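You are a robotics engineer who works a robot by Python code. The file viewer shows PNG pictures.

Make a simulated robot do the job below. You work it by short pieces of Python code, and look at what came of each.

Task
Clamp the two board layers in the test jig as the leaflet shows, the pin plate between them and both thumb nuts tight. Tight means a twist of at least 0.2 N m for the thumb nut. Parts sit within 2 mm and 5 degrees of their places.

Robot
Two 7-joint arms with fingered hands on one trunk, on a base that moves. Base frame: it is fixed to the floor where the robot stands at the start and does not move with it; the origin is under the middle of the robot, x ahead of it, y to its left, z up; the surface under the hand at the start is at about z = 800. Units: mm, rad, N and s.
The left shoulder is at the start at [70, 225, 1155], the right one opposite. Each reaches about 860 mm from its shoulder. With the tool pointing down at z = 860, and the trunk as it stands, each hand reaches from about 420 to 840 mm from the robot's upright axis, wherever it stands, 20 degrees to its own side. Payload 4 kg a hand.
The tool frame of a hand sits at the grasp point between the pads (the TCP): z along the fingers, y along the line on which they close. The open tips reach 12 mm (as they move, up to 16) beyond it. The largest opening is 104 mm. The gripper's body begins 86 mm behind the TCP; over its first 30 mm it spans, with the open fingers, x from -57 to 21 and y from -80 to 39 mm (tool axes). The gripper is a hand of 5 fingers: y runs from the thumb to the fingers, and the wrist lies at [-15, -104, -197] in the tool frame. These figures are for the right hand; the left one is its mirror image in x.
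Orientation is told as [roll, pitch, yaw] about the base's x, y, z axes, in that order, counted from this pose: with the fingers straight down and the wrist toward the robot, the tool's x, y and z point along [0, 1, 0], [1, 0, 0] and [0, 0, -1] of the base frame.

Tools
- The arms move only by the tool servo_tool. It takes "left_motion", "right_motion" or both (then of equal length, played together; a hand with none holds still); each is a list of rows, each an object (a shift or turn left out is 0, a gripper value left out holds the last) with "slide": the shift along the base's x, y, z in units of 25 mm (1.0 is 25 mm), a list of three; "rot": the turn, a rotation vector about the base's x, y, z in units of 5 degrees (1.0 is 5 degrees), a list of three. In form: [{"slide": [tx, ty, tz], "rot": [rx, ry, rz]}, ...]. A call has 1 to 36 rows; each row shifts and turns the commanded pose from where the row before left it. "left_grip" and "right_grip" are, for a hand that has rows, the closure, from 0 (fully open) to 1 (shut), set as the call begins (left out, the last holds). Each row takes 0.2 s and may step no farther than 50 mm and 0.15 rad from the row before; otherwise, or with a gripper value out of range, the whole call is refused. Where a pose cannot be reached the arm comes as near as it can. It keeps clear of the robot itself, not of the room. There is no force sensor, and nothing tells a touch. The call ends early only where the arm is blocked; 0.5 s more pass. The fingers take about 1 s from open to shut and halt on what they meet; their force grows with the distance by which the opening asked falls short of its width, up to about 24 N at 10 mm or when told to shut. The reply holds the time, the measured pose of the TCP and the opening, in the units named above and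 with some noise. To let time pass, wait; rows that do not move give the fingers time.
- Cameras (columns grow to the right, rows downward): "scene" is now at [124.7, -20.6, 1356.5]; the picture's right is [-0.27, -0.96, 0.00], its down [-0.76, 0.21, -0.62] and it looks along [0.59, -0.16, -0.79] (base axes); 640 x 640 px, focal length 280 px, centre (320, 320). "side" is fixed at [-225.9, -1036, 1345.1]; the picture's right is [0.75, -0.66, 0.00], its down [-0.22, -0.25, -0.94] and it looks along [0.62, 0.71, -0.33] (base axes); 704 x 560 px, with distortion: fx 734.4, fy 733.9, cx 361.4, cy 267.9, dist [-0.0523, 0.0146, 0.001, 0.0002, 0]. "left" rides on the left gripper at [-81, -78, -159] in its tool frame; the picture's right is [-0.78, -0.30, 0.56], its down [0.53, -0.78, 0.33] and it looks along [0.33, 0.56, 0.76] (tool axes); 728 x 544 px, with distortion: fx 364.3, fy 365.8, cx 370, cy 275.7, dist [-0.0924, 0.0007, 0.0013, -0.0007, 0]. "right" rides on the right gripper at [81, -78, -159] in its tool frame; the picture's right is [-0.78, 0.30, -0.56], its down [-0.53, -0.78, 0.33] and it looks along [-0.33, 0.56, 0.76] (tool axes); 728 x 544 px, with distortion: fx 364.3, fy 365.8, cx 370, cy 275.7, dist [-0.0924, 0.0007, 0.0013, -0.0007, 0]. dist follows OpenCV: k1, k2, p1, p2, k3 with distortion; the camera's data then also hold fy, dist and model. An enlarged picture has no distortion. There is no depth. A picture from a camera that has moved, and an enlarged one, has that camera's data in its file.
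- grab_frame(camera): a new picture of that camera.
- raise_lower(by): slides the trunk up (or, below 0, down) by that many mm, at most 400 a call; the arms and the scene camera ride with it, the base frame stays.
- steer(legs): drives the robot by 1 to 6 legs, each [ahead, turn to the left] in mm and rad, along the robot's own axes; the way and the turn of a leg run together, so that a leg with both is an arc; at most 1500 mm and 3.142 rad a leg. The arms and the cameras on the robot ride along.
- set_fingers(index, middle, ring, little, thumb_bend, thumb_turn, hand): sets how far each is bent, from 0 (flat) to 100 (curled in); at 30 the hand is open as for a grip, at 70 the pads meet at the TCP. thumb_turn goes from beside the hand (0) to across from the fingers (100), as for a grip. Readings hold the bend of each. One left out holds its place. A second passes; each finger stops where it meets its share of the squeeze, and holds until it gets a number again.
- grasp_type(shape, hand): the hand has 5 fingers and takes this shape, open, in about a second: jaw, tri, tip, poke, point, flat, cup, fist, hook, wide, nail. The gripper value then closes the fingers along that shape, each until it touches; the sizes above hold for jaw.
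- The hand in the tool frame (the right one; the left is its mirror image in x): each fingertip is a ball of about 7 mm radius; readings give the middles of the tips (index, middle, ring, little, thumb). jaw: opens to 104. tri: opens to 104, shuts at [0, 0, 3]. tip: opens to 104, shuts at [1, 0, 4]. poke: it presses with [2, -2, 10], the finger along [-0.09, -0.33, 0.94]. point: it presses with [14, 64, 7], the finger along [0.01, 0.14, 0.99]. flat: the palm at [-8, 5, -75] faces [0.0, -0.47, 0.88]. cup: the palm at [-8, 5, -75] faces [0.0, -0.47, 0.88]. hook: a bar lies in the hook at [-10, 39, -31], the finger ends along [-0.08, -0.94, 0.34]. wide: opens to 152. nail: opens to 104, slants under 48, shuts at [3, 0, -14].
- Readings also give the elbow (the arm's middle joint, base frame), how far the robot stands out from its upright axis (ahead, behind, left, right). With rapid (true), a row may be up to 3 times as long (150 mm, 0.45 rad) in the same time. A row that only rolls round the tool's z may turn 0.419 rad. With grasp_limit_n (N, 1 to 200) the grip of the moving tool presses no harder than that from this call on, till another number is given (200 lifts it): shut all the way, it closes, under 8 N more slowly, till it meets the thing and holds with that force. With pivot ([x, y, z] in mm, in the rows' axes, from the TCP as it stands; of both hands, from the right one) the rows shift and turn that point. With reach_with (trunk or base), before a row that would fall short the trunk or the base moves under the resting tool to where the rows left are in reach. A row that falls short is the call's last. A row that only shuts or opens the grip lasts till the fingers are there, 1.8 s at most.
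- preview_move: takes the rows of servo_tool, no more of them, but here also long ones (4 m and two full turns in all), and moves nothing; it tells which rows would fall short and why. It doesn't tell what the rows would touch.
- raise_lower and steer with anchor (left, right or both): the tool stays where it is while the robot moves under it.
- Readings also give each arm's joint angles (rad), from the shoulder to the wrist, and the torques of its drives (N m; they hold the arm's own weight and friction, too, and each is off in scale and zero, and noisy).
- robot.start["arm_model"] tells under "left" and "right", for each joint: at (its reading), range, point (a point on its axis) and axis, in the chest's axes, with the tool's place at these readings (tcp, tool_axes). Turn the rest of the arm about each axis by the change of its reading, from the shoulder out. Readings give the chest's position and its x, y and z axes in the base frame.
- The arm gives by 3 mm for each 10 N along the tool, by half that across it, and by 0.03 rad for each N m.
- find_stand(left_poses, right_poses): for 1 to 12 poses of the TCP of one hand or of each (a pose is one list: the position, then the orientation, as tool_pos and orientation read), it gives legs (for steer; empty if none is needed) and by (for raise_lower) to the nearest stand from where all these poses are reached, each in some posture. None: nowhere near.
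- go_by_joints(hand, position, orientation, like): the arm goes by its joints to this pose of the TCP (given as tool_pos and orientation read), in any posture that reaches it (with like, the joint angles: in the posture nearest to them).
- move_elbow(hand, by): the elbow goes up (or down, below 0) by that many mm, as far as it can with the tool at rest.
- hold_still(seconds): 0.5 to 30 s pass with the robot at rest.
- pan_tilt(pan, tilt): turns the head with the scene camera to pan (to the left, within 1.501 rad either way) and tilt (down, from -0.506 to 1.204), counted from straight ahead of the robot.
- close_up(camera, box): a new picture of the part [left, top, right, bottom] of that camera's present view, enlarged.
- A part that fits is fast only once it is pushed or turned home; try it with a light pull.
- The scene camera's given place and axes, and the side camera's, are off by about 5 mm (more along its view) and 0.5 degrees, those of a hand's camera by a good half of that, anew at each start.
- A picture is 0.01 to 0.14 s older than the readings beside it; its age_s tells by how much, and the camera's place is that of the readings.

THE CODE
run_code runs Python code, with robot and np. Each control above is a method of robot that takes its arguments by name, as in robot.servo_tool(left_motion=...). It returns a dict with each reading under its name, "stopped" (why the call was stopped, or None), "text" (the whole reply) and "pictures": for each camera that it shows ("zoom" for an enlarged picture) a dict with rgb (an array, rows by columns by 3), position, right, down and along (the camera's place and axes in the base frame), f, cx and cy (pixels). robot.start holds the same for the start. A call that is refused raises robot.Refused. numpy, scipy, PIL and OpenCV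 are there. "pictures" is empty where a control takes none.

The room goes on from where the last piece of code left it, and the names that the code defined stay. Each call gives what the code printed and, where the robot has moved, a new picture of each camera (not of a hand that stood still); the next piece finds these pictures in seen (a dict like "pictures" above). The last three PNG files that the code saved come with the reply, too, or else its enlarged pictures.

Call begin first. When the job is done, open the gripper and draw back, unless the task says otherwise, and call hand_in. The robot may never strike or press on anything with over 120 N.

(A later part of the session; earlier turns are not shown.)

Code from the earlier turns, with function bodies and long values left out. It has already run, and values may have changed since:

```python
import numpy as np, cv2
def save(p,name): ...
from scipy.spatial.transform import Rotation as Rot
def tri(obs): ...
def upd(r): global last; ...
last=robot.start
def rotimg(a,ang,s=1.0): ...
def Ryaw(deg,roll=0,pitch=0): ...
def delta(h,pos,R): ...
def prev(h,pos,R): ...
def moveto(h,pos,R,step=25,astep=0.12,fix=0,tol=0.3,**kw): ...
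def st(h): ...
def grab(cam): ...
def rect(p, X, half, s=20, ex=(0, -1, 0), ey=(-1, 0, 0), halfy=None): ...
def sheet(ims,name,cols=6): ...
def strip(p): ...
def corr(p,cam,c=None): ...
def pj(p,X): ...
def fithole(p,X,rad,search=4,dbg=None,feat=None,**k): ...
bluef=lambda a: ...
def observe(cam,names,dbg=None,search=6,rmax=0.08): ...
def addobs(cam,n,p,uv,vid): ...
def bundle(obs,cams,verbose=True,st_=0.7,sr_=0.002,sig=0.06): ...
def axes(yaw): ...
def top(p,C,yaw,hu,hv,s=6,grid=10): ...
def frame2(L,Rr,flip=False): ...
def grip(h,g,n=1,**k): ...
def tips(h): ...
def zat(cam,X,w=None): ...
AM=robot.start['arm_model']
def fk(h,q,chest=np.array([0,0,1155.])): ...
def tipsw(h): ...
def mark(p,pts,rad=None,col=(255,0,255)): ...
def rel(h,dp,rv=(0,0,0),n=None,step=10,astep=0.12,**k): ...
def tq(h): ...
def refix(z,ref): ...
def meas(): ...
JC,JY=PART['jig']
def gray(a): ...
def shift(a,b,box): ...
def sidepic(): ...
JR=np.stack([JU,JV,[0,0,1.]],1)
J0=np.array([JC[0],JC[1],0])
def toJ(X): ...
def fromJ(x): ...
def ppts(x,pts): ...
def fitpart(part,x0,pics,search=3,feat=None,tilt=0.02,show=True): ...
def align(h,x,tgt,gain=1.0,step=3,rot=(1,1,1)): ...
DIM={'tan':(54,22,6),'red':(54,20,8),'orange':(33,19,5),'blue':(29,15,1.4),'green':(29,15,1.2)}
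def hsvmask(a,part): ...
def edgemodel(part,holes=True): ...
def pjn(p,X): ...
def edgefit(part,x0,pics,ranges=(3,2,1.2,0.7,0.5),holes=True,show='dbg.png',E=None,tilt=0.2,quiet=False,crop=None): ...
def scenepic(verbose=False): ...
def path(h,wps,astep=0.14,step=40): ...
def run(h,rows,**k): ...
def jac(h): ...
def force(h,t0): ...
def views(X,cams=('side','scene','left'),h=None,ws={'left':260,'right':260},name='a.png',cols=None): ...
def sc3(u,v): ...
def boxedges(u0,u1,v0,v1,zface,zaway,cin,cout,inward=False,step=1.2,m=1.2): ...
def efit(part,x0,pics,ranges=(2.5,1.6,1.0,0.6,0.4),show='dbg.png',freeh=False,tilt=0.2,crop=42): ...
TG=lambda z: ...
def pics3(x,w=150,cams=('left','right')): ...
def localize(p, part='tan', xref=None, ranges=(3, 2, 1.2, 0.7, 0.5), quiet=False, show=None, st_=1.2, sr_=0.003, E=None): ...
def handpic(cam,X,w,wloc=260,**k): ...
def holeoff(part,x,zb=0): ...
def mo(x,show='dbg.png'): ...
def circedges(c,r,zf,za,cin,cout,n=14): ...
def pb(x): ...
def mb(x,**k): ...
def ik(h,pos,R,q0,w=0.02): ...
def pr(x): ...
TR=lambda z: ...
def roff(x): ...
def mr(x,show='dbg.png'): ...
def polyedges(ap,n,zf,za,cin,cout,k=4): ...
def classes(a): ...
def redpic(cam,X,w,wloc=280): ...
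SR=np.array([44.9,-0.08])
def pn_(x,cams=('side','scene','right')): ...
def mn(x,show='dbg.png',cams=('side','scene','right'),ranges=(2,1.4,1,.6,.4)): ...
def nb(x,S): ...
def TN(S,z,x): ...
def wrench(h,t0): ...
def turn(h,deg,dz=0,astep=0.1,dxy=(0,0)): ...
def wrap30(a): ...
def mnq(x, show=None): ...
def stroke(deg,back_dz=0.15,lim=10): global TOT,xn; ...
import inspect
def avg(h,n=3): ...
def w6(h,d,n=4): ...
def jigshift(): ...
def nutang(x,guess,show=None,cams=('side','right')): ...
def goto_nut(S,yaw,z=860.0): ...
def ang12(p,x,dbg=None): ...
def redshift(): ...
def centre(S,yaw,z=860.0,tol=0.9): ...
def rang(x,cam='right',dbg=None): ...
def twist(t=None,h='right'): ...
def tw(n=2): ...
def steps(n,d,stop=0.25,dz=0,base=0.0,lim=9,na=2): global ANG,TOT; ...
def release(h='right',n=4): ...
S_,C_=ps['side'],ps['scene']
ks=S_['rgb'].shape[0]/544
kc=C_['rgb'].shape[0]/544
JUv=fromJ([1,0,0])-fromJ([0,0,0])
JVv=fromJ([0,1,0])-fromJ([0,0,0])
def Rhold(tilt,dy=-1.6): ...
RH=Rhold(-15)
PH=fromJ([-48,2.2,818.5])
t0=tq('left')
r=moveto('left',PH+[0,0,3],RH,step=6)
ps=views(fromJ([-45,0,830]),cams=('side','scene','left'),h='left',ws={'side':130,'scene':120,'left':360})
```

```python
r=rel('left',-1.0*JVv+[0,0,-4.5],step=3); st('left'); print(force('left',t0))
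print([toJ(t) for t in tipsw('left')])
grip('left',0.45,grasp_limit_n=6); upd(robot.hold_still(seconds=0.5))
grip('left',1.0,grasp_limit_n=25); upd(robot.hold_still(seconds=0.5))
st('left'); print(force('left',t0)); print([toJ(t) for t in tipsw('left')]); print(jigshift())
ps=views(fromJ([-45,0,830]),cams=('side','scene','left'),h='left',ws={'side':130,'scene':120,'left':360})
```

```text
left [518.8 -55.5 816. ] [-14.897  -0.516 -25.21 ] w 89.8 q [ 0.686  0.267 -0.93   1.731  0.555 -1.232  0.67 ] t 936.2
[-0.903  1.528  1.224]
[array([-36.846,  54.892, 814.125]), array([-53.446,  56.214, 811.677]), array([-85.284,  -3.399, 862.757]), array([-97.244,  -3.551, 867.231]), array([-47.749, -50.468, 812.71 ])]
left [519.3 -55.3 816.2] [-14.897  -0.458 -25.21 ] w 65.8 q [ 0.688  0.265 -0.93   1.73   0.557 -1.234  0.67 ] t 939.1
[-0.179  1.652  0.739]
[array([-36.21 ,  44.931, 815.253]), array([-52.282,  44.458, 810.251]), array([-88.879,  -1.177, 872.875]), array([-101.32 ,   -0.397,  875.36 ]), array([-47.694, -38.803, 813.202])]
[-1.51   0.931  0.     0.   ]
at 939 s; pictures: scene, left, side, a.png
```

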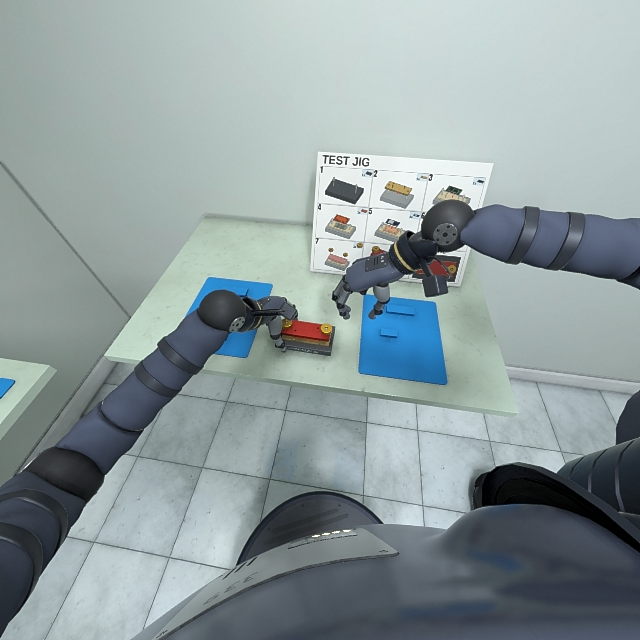

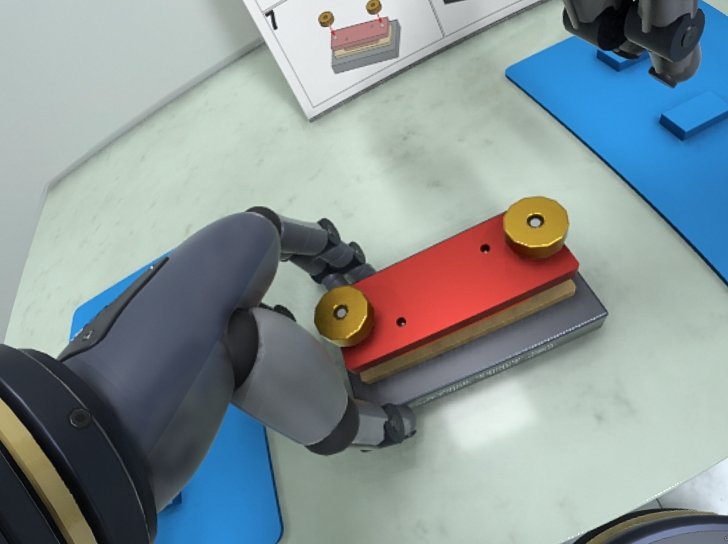

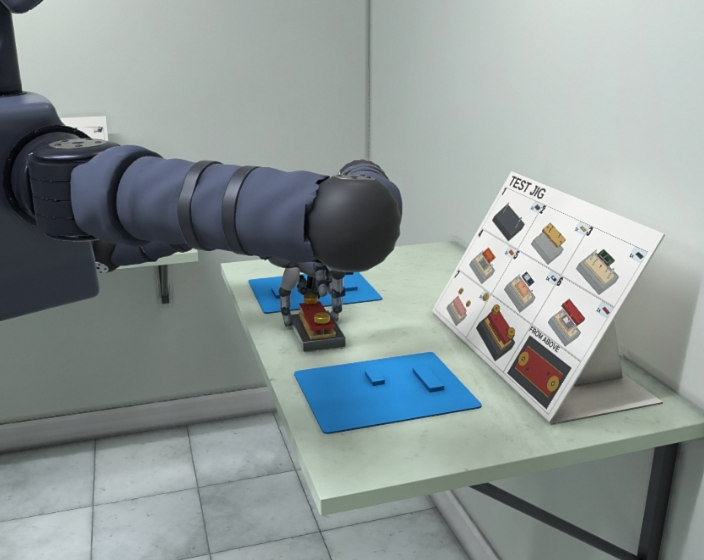

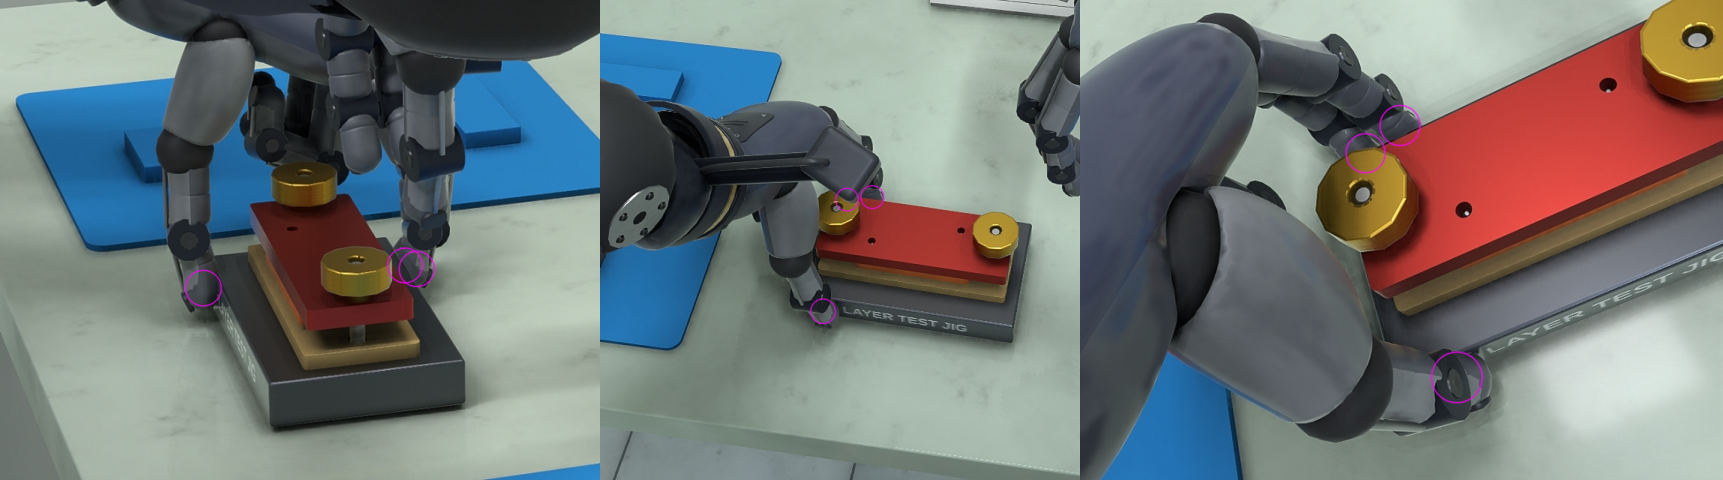

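```python
SRn=np.array([44.6,-0.3]); SS=SR; ZN=857.7
c=fromJ([SRn[0],SRn[1],858.8])
print(prev('right',c+[0,0,30],Ryaw(100))[:300])
r=moveto('right',c+[0,0,30],Ryaw(100),step=15); print(r['stopped']); st('right')
r=moveto('right',c,Ryaw(100),step=8); print(r['stopped']); centre(SRn,100,z=858.8)
SREF2=sidepic()
x0=np.array([SS[0],SS[1],ZN]); print(rang(x0,'right'),rang(x0,'left'))
st('left')
ps=views(fromJ([45,0,850]),cams=('side','scene','left'),h='right',ws={'side':160,'scene':160,'left':360})
```

```text
every row is in reach
right fingertips at the last pose, as now bent (base frame): [[466.0, -116.0, 886.0], [484.0, -113.0, 887.0], [504.0, -141.0, 947.0], [515.0, -140.0, 953.0], [483.0, -164.0, 887.0]]
None
right [ 478.7 -139.2  891. ] [ -0.229  -0.115 100.21 ] w 36.4 q [ 1.464  0.862 -1.642  1.726  2.04  -1.051 -1.066] t 940.6
None
right [ 479.2 -138.6  859.1] [  0.     -0.057 100.153] w 36.4 q [ 1.401  0.848 -1.649  1.698  2.009 -1.014 -1.098] t 942.8
(np.float64(2.732942760612366), array([ 0.41 ,  0.681, 12.55 ]), np.float64(0.6564134600774245)) (np.float64(-1.6468001817346714), array([ 0.589, -0.789, 12.555]), np.float64(0.32802129674327046))
left [519.3 -55.2 816.3] [-14.897  -0.516 -25.21 ] w 65.6 q [ 0.682  0.267 -0.932  1.726  0.553 -1.227  0.668] t 942.8
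at 943 s; pictures: scene, right, side, a.png
```

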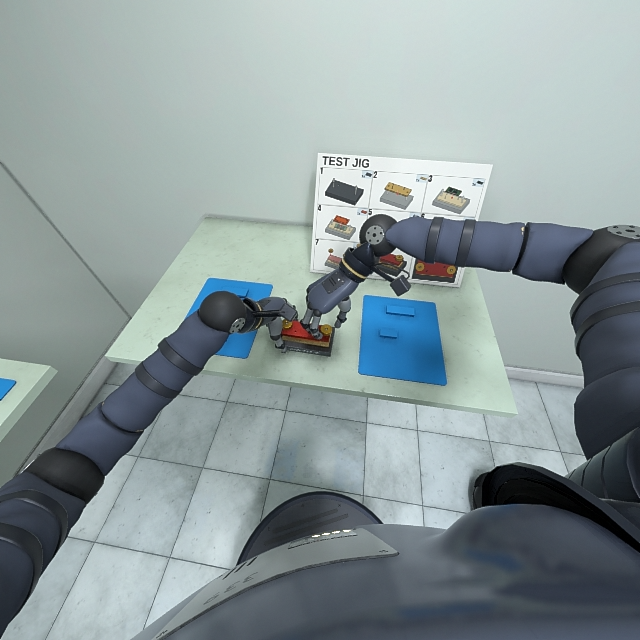

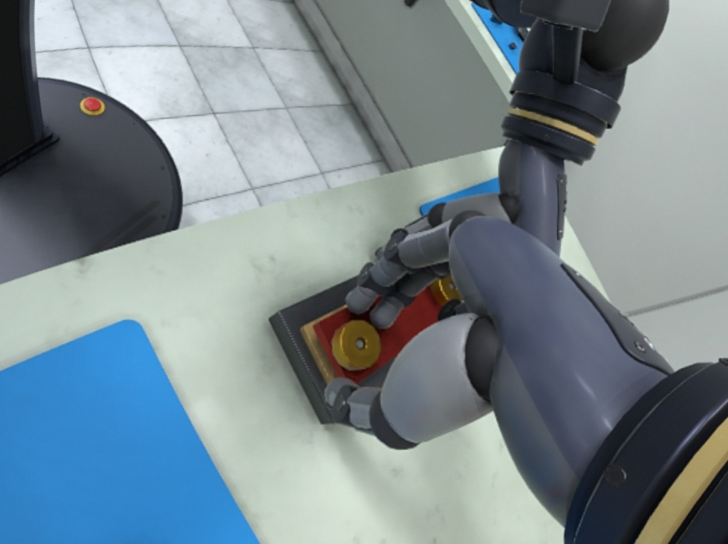

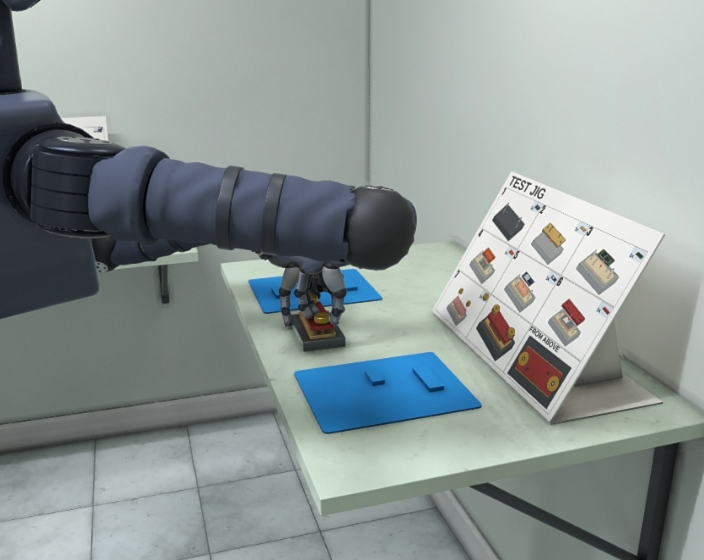

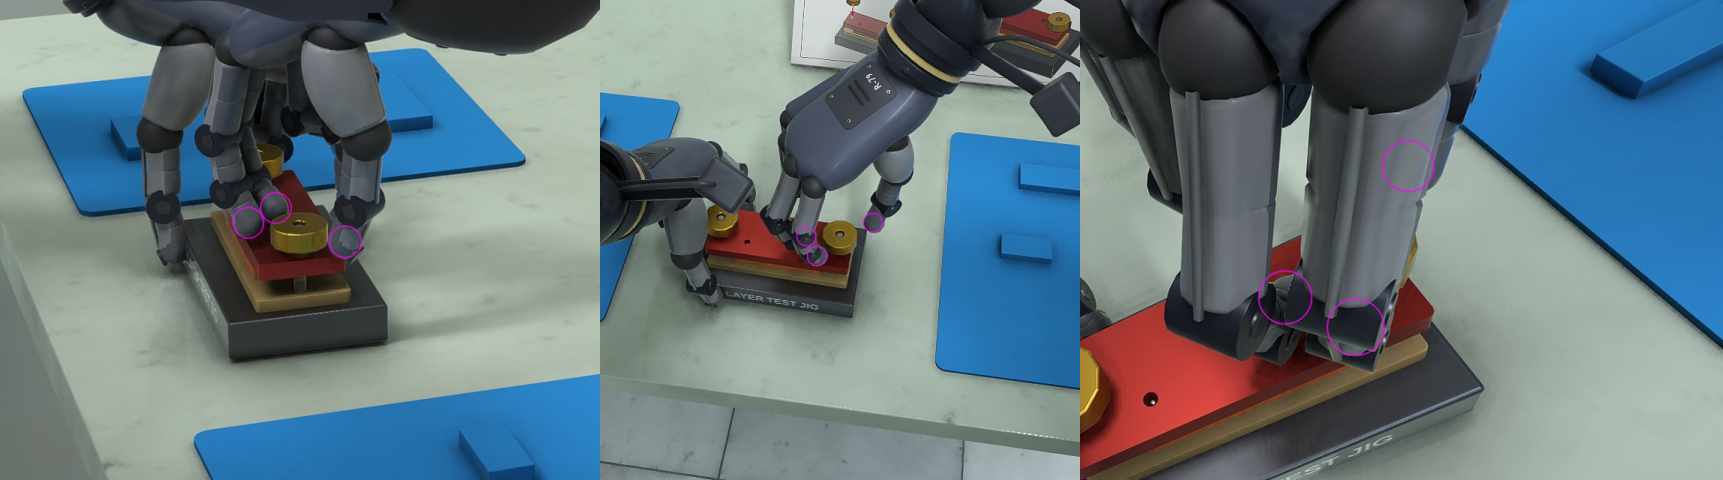

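```python
def jigshift():
    z=sidepic(); a=shift(SREF2['rgb'],z['rgb'],(440,445,535,515)); b=shift(SREF2['rgb'],z['rgb'],(250,460,300,535))
    return np.r_[a[0],b[0]]
BY_=[100];BT=[tw(3)]
for i in range(3):
    r=turn('right',-22); BY_.append(np.degrees(last['right_orientation'][2])); BT.append(tw(3)); print(r['stopped'],BY_[-1],BT[-1],last['right_tool_pos'])
print(BT)
ps=views(fromJ([20,0,900]),cams=('side','scene'),ws={'side':260,'scene':260},name='b.png')
```

```text
None 77.97955591730503 0.12455909983809305 [478.8, -139.2, 859.8]
None 55.97797658428143 0.08170501948927109 [480.0, -139.6, 858.7]
None 33.86180569223165 0.0886187871401041 [479.7, -139.9, 858.7]
[0.06255433389956383, 0.12455909983809305, 0.08170501948927109, 0.0886187871401041]
at 952 s; pictures: scene, right, side, b.png
```

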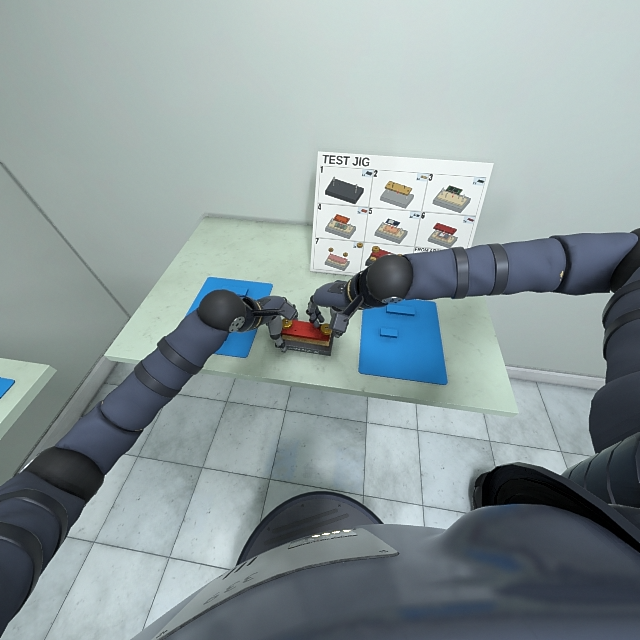

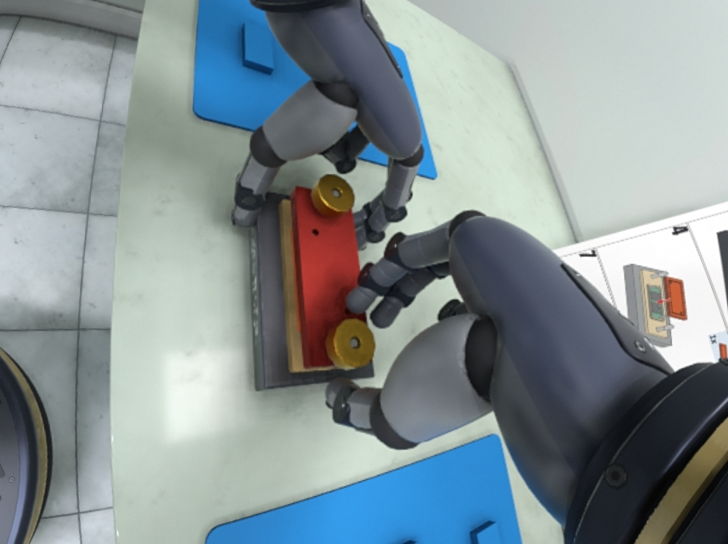

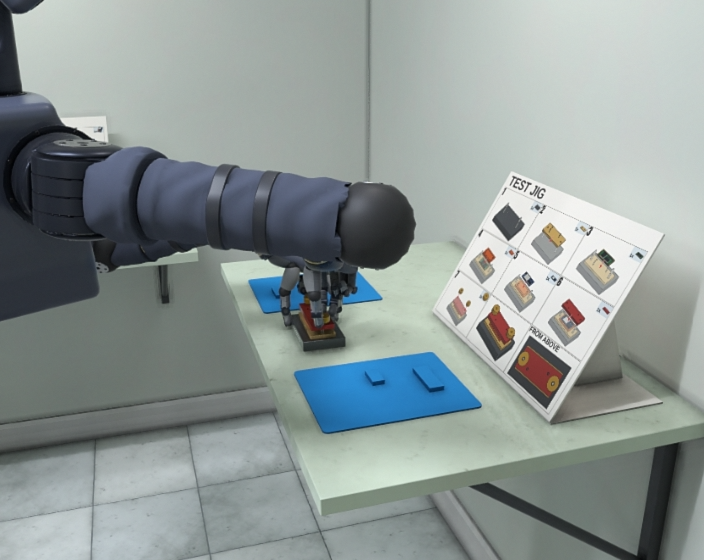

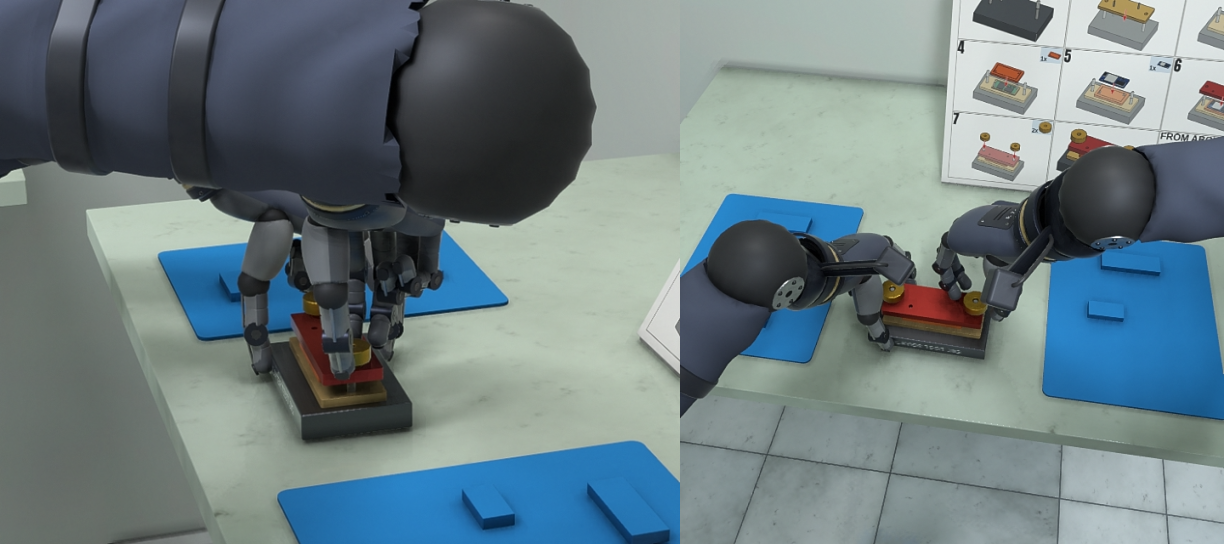

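```python
TOT=0
centre(SRn,100,z=858.8)
grip('right',1.0,grasp_limit_n=200); upd(robot.hold_still(seconds=0.5)); tips('right')
steps(7,10,base=0.09,lim=0.40,na=2,stop=-9)
p=redpic('right',fromJ([SS[0],SS[1],ZN]),200); q=zat('side',fromJ([SS[0],SS[1],ZN]),90)
save(np.hstack([cv2.resize(p['rgb'],(728,544)),cv2.resize(q['rgb'],(684,544))]),'b.png')
release(); st('right'); print(TOT, rang(np.array([SS[0],SS[1],ZN]))); print(jigshift()); st('left')
```

```text
right [ 479.1 -137.6  858.5] [ 0.057 -0.172 99.981] w 36.4 q [ 1.445  0.841 -1.709  1.698  2.042 -0.984 -1.108] t 954.6
   w 17.8 tips [[8.0, 14.0, 3.3], [-9.1, 15.4, 3.4], [-24.8, -6.7, -62.8], [-35.4, -8.1, -66.8], [-0.2, -16.6, 3.9]] bend [65.0, 63.0, 99.0, 100.0, 63.0, 100.0]
  start 2.5 off [ 0.487  0.68  12.468] sc 0.51 twist 0.064
  yaw   90.2 z 858.1 nut   3.6 turned  -1.1 sc 0.51 twist 0.042 tq56 [0.45 1.  ] jig [ 0. -0.  0.  0.] w 16.3
  yaw   80.7 z 858.5 nut   2.6 turned   1.0 sc 0.53 twist 0.168 tq56 [0.23 1.59] jig [ 0. -0.  0.  0.] w 15.9
  yaw   70.5 z 858.5 nut  -9.8 turned  12.4 sc 0.54 twist 0.287 tq56 [0.32 1.57] jig [0.  0.2 0.  0. ] w 15.7
  yaw   60.8 z 859.2 nut  14.1 turned   6.0 sc 0.48 twist 0.251 tq56 [-0.29  1.44] jig [0.1 0.3 0.  0.1] w 16.2
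  yaw   50.5 z 859.7 nut   4.2 turned   9.9 sc 0.53 twist 0.310 tq56 [-0.82  1.2 ] jig [ 0.  -0.   0.1  0. ] w 16.2
  yaw   40.5 z 859.9 nut   3.8 turned   0.5 sc 0.53 twist 0.158 tq56 [-0.42  0.61] jig [0. 0. 0. 0.] w 17.2
  yaw   30.2 z 857.5 nut   4.1 turned  -0.4 sc 0.54 twist 0.197 tq56 [-0.14  0.84] jig [-0.   0.1 -0.   0.1] w 16.6
   w 17.0 tips [[7.2, 13.8, 3.0], [-11.1, 14.1, 1.2], [-25.2, -4.6, -65.6], [-37.5, -5.2, -71.2], [5.6, -14.7, 2.1]] bend [65.0, 66.0, 100.0, 100.0, 63.0, 99.0]
  twist held 0.220 open 0.082 diff 0.138
right [ 479.2 -140.   859.3] [ 0.172 -0.172 29.851] w 35.9 q [ 1.471  0.948 -1.801  2.149  0.819 -0.894  0.953] t 976.1
28.373842368831493 (np.float64(3.5041189483800754), array([ 0.093,  0.929, 12.677]), np.float64(0.683831837758324))
[-0.035  0.272 -0.007  0.074]
left [518.8 -53.9 816.1] [-15.011  -0.458 -25.267] w 64.3 q [ 0.689  0.267 -0.93   1.73   0.56  -1.234  0.668] t 976.1
at 976 s; pictures: scene, right, side, b.png
```

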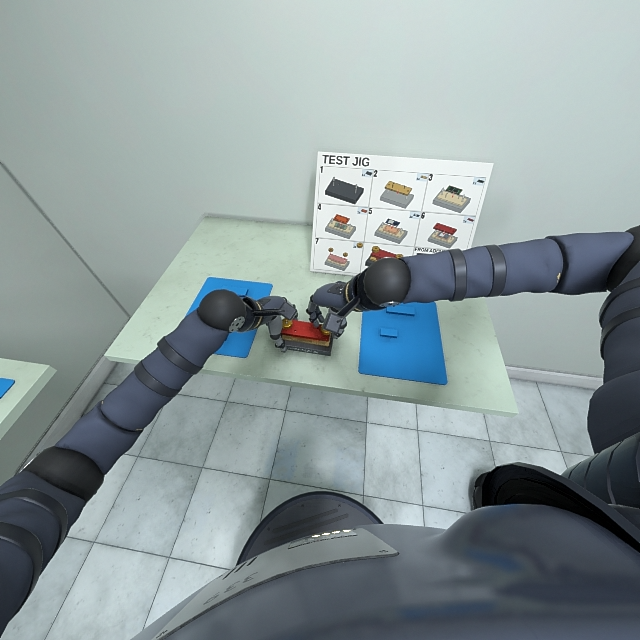

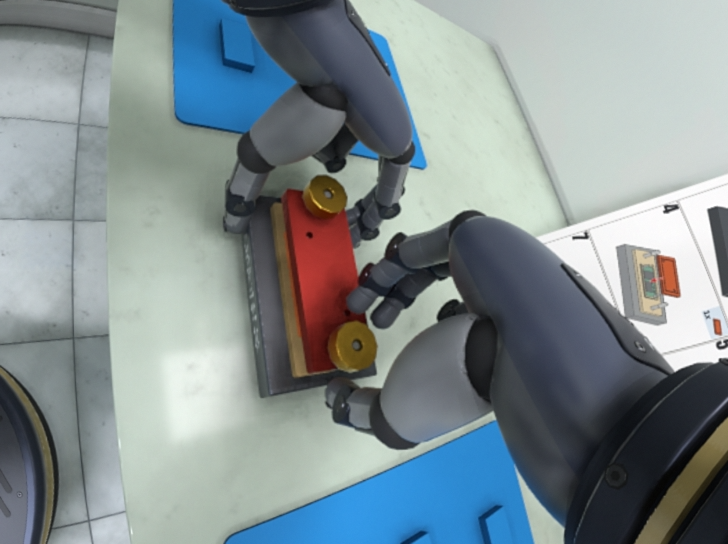

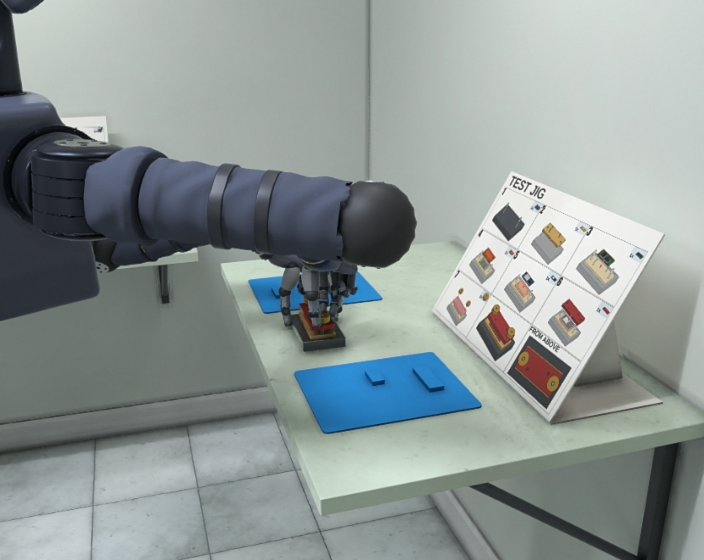

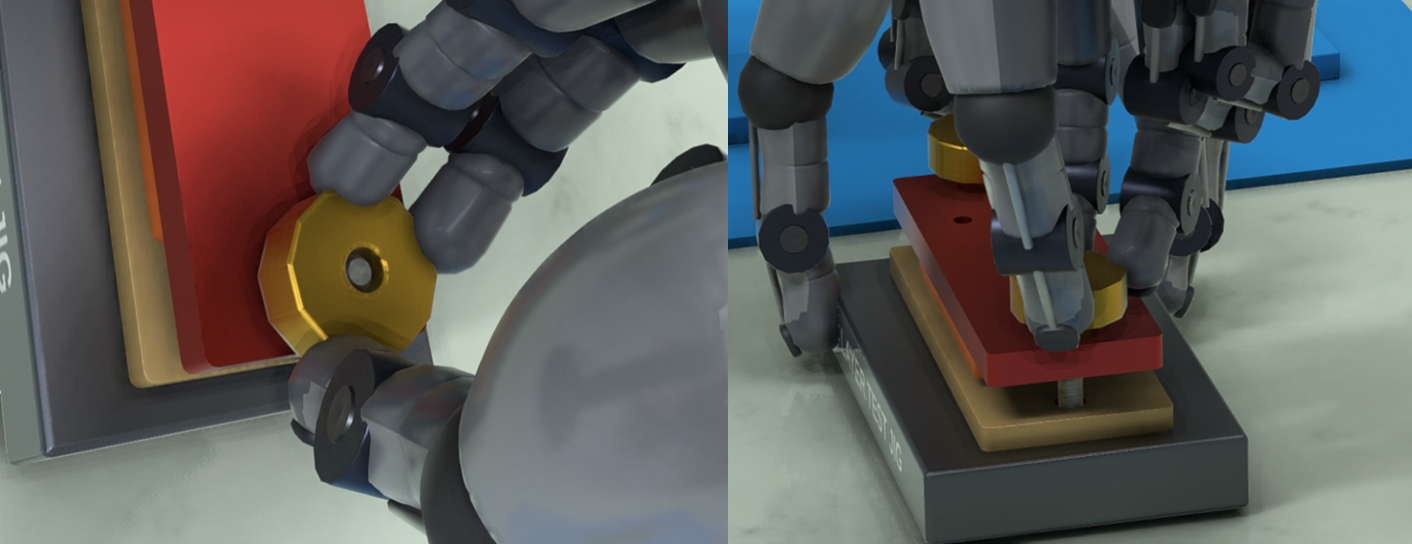

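```python
def kco(h='right'):
    J=jac(h); ab=np.linalg.lstsq(J[:3,4:6],J[:3,6],rcond=None)[0]; k=np.r_[-ab,1.0]; ax=J[3:,4:]@k; return -k/ax[2]
print(kco())
TOT=0
centre(SRn,80,z=858.8); print(kco(),tw(4))
r=turn('right',25); print(r['stopped'],kco(),tw(4))
r=turn('right',20); print(r['stopped'],kco()); centre(SRn,125,z=858.8); B=tw(4); print(B)
grip('right',1.0,grasp_limit_n=200); upd(robot.hold_still(seconds=0.5)); tips('right')
steps(6,8,base=0.075,lim=0.42,na=3,stop=-9)
release(); st('right'); print(TOT, rang(np.array([SS[0],SS[1],ZN]))); print(jigshift()); st('left')
```

```text
[-0.053 -0.19   1.153]
right [ 479.9 -138.   858.5] [-0.286  0.458 79.756] w 35.9 q [ 1.55   0.908 -1.85   1.852  1.85  -0.731 -0.644] t 978.6
[-0.282  0.046  1.323] 0.11168454627685037
None [-0.159  0.14   1.199] 0.11121744232206617
None [-0.087  0.175  1.141]
right [ 479.6 -137.5  859.1] [ -0.229   0.229 124.848] w 35.9 q [ 1.463  0.712 -1.71   1.532  2.154 -1.262 -1.522] t 985.6
0.07532870429273657
   w 17.9 tips [[7.9, 13.7, 3.2], [-8.7, 15.8, 4.1], [-25.8, -6.9, -60.6], [-36.0, -7.0, -65.4], [0.9, -15.8, 2.8]] bend [65.0, 64.0, 98.0, 99.0, 63.0, 100.0]
  start 11.7 off [ 0.225 -1.058 12.177] sc 0.54 twist -0.031
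  yaw  116.9 z 859.7 nut  11.4 turned   0.3 sc 0.51 twist 0.072 tq56 [0.85 0.65] jig [ 0.  -0.1  0.   0.1] w 15.9
  yaw  109.2 z 859.4 nut   3.6 turned   7.7 sc 0.48 twist 0.211 tq56 [0.62 1.05] jig [-0.  -0.1  0.   0. ] w 15.1
  yaw  101.1 z 859.7 nut   8.3 turned  -4.7 sc 0.50 twist 0.181 tq56 [1.01 0.21] jig [-0. -0.  0.  0.] w 15.0
  yaw   93.5 z 859.8 nut   2.6 turned   5.7 sc 0.52 twist 0.261 tq56 [0.52 1.15] jig [-0.1 -0.  -0.   0. ] w 15.1
  yaw   85.1 z 864.2 nut   4.9 turned  -2.2 sc 0.43 twist 0.082 tq56 [-0.57 -1.35] jig [0. 0. 0. 0.] w 4.1
  yaw   76.7 z 863.7 nut   4.3 turned   0.5 sc 0.49 twist 0.083 tq56 [ 0.18 -2.55] jig [6.4 4.1 6.5 4.7] w 2.2
   w 1.8 tips [[9.4, 10.1, 4.2], [-8.4, 5.9, 3.9], [-25.2, -3.7, -64.8], [-37.4, -6.1, -70.6], [3.4, 5.8, -3.1]] bend [66.0, 71.0, 100.0, 100.0, 75.0, 100.0]
  twist held 0.229 open 0.138 diff 0.091
right [ 478.5 -136.6  858.6] [-0.057 -0.115 76.834] w 35.7 q [ 1.581  0.92  -1.885  1.88   1.826 -0.693 -0.569] t 1011.9
7.352282163387855 (np.float64(4.615597086608062), array([ 0.266,  0.522, 12.604]), np.float64(0.7139123305214573))
[6.356 4.087 6.368 4.694]
left [517.5 -56.8 816. ] [-15.126  -0.344 -25.21 ] w 63.8 q [ 0.689  0.264 -0.929  1.735  0.559 -1.239  0.674] t 1011.9
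at 1012 s; pictures: scene, right, side, 3136_zoom.png, 3137_zoom.png, 3138_zoom.png
```

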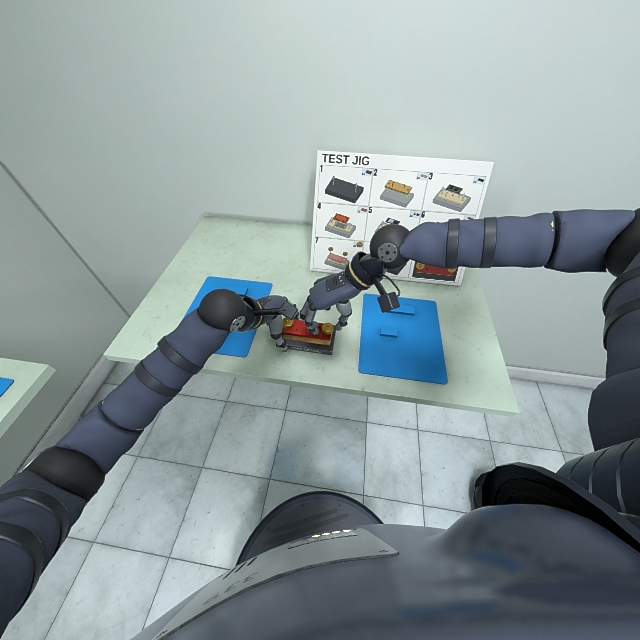

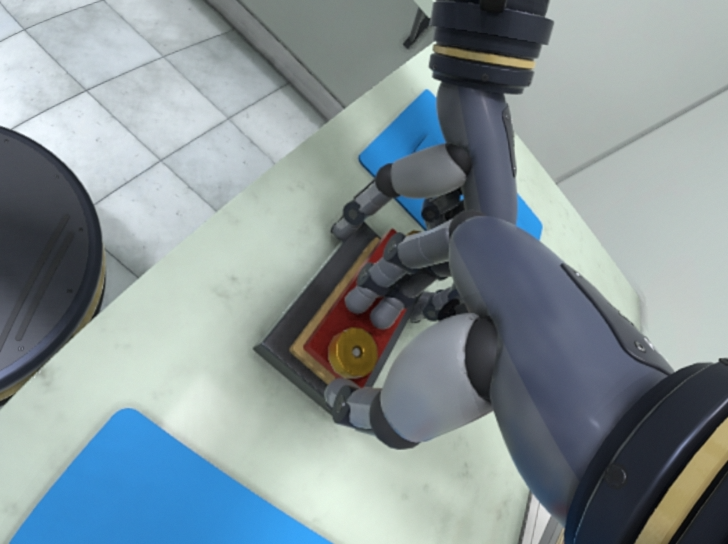

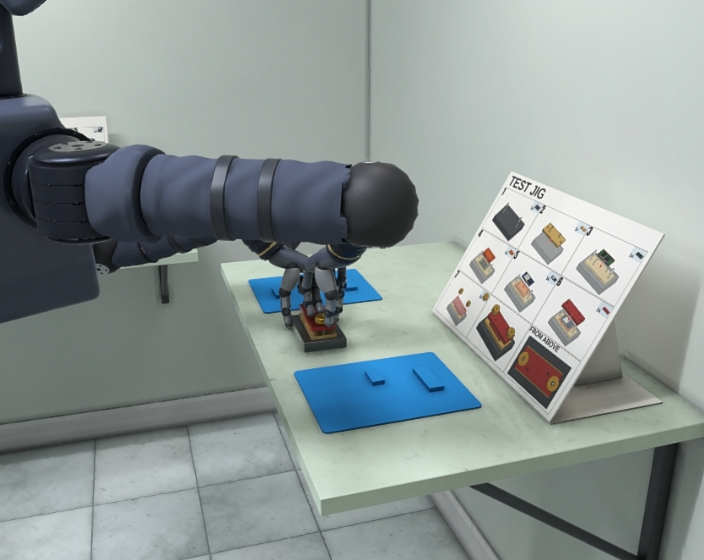

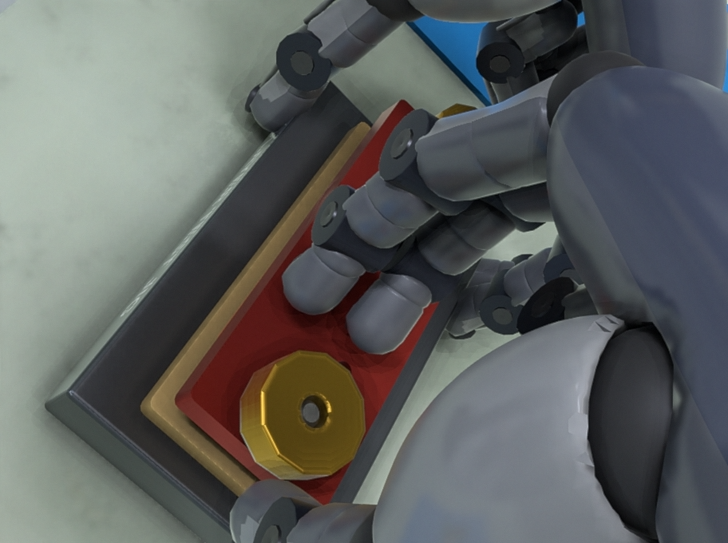

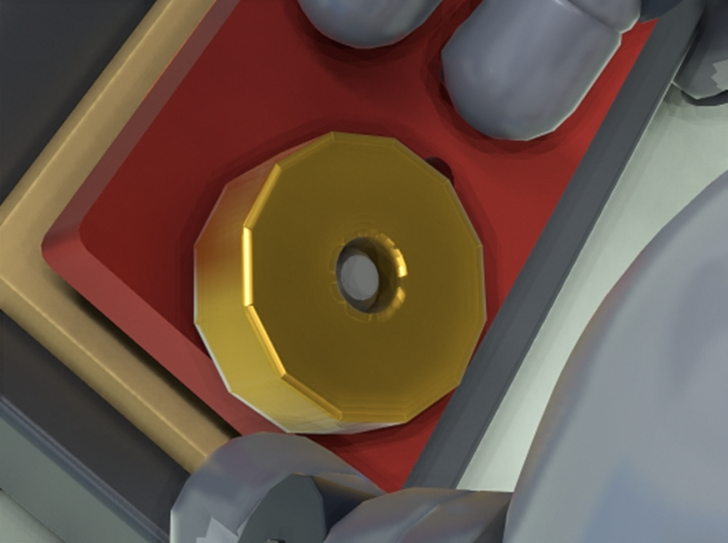

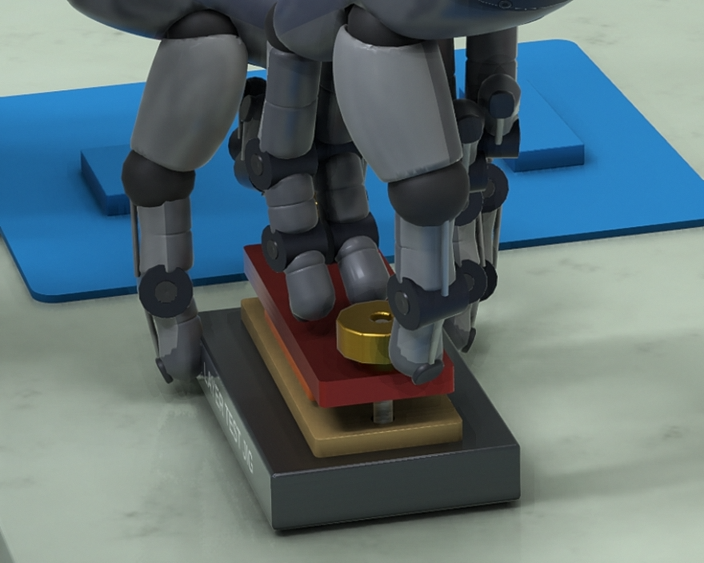

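```python
print(force('left',t0), [toJ(t).round(1) for t in tipsw('left')])
rel('right',[0,0,40])
moveto('right',fromJ([120,0,925]),Ryaw(66),step=20); st('right')
grip('left',0.12); upd(robot.hold_still(seconds=0.5)); st('left'); print(force('left',t0))
upd(robot.move_elbow(hand='right',by=60)); print(last['right_elbow'])
ps=views(fromJ([0,0,830]),cams=('side','scene','left'),ws={'side':110,'scene':110,'left':420})
```

```text
[-0.194 -3.501  1.311] [array([-33.7,  43.4, 815.2]), array([-50.9,  43.6, 811. ]), array([-87. ,  -2.1, 872.5]), array([-99.5,  -1.3, 875. ]), array([-44.2, -38.6, 812.1])]
right [ 449.1 -205.1  925.1] [ 0.172  0.057 66.177] w 35.7 q [ 1.705  1.203 -1.843  2.07   1.785 -0.81  -0.405] t 1014.4
left [517.8 -54.4 815.8] [-15.183  -0.401 -25.267] w 90.5 q [ 0.682  0.267 -0.93   1.726  0.559 -1.225  0.667] t 1016.4
[-0.797  1.169  1.223]
[214.5, -512.3, 1229.3]
at 1018 s; pictures: scene, right, left, side, a.png
```

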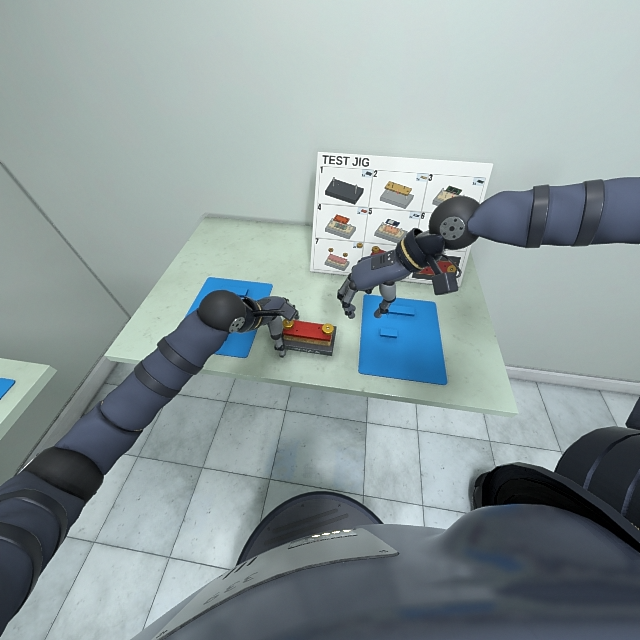

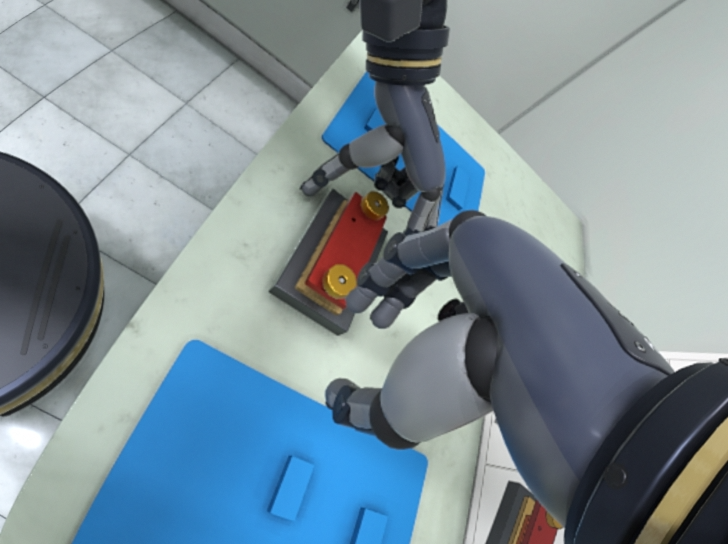

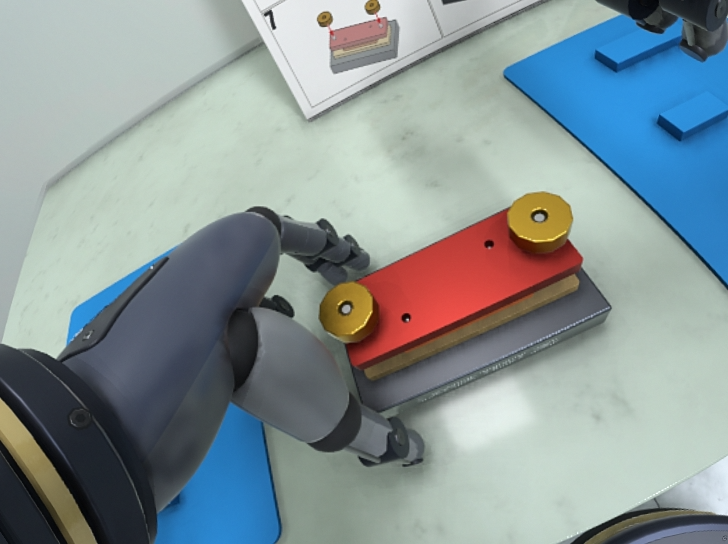

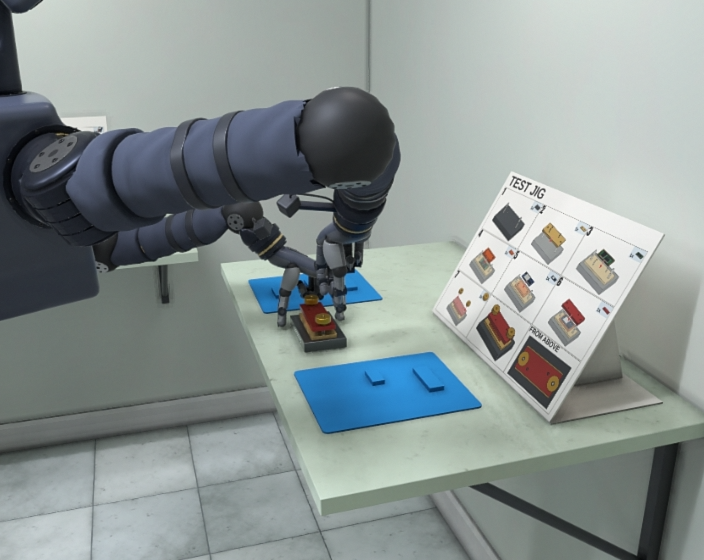

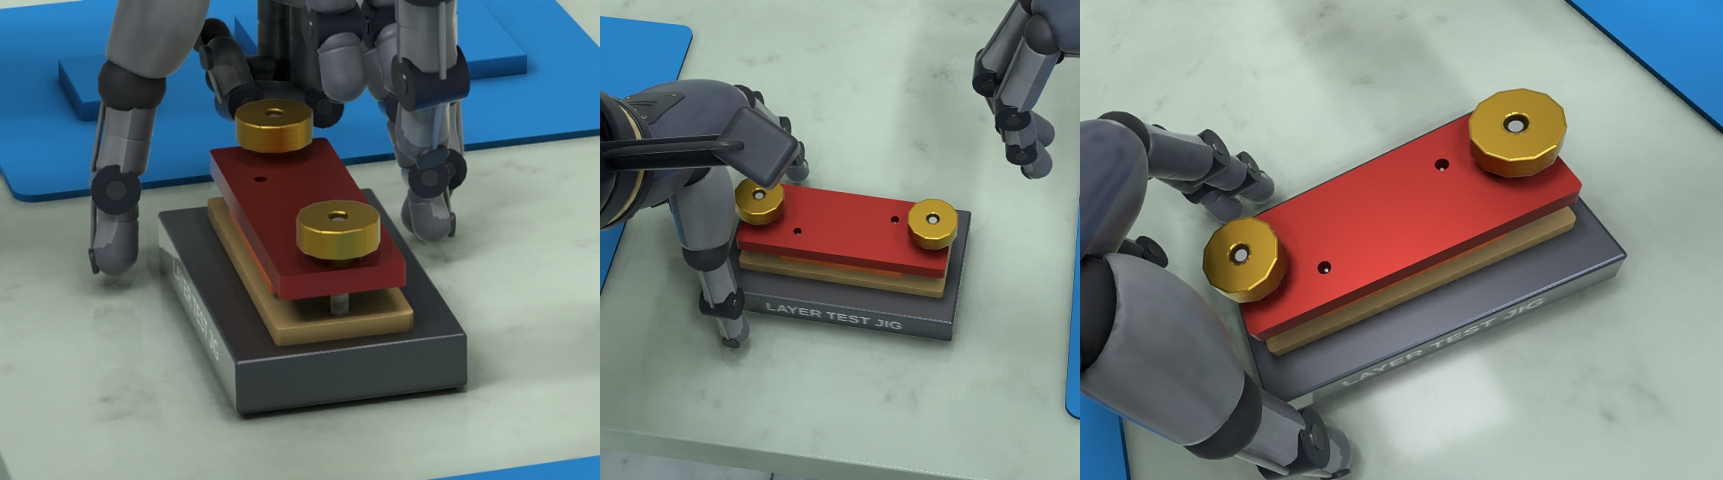

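```python
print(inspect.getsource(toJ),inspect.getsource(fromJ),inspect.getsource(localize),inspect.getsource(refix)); print(JR,J0,JY)
S_,C_,L_=ps['side'],ps['scene'],ps['left']
def px(p,u,v,x0): k=p['rgb'].shape[0]/480; return (p,(u-x0)*k,v*k)
for nm,o in dict(nutL=[(273,112),(759,194),(1241,253)],nutR=[(338,216),(933,219),(1517,124)],FR=[(237,363),(951,321),(1626,255)]).items():
    X,r=tri([px(S_,*o[0],0),px(C_,*o[1],600)]); X2,r2=tri([px(S_,*o[0],0),px(C_,*o[1],600),px(L_,*o[2],1080)]); print(nm,toJ(X),r,toJ(X2),r2)
ql=np.array(last['left_joint angles']); print(AM['left']['range'])
c=fromJ([-42.5,3,857.5])
for yaw in range(-25,-180,-15):
    ql,e=ik('left',c,Ryaw(yaw),ql); p,R,pts,axs=fk('left',ql,np.array(last['chest position'])); print(yaw,ql,round(e,4),pts[3].round(0))
```

```text
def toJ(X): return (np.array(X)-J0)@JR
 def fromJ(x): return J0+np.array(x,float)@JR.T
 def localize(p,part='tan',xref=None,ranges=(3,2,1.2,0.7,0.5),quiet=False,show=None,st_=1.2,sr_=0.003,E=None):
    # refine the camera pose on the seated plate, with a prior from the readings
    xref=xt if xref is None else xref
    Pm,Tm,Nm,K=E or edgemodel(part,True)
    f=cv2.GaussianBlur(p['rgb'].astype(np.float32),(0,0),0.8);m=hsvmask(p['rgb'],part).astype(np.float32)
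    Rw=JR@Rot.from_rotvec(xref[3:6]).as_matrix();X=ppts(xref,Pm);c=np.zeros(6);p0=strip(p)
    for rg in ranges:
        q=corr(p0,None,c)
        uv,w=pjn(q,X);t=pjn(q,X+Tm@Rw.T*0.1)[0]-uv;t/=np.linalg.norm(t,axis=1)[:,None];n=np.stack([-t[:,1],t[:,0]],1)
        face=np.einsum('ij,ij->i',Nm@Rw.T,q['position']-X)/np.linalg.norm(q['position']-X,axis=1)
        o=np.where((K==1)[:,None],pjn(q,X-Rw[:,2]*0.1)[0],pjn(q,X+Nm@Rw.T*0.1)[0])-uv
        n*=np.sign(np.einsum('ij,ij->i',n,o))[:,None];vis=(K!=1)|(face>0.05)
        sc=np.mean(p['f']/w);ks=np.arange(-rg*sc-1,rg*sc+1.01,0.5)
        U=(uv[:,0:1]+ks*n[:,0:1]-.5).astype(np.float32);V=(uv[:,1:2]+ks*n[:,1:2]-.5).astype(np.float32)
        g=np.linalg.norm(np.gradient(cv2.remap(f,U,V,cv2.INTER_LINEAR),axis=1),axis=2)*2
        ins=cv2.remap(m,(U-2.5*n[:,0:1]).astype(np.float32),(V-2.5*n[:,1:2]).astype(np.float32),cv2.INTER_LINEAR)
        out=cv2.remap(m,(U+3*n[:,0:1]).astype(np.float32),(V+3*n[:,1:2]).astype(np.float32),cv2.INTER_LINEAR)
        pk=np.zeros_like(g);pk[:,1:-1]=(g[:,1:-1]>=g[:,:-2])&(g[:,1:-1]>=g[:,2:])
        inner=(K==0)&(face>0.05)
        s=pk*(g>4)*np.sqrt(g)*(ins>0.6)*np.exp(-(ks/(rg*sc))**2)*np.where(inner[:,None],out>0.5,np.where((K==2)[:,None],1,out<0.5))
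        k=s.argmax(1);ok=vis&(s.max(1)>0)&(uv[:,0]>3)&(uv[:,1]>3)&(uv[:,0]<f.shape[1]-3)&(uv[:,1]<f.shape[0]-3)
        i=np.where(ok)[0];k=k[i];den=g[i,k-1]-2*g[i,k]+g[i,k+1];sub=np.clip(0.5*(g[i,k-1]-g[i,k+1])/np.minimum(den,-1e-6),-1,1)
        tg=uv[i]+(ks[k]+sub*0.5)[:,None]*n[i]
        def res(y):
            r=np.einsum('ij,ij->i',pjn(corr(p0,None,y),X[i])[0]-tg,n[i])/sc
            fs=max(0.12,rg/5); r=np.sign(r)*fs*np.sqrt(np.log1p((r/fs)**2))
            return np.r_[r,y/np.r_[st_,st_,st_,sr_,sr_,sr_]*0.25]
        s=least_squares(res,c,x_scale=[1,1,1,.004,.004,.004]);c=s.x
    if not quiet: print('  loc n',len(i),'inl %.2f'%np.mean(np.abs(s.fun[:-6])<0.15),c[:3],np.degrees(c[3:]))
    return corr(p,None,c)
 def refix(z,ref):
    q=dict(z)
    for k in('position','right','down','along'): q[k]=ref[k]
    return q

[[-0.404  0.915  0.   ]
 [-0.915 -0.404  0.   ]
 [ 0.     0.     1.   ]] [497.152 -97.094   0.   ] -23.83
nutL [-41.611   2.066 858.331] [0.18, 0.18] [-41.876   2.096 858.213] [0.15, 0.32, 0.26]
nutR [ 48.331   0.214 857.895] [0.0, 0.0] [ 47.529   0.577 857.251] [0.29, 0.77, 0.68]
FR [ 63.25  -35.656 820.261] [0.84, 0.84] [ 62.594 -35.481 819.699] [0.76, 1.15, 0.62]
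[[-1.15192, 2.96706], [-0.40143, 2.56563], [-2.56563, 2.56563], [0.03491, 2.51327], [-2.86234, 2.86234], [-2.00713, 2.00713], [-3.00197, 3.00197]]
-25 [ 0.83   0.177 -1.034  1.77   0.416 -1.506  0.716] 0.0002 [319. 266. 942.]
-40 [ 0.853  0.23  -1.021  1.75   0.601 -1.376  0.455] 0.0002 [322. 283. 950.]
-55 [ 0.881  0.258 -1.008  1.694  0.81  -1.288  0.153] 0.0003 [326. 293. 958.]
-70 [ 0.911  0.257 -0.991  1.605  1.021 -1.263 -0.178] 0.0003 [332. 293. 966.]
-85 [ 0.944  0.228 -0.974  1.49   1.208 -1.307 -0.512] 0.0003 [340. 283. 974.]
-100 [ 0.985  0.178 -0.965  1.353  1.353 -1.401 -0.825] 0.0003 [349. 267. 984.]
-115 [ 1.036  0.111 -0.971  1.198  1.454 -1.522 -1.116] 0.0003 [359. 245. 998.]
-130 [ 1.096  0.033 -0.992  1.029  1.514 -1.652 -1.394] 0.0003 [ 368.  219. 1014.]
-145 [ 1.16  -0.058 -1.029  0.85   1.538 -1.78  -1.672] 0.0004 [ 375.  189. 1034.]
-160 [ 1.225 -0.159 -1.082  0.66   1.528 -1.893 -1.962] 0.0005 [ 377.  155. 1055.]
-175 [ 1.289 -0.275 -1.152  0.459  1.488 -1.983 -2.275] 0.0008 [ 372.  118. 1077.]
at 1018 s; pictures: none, as the robot has not moved
```

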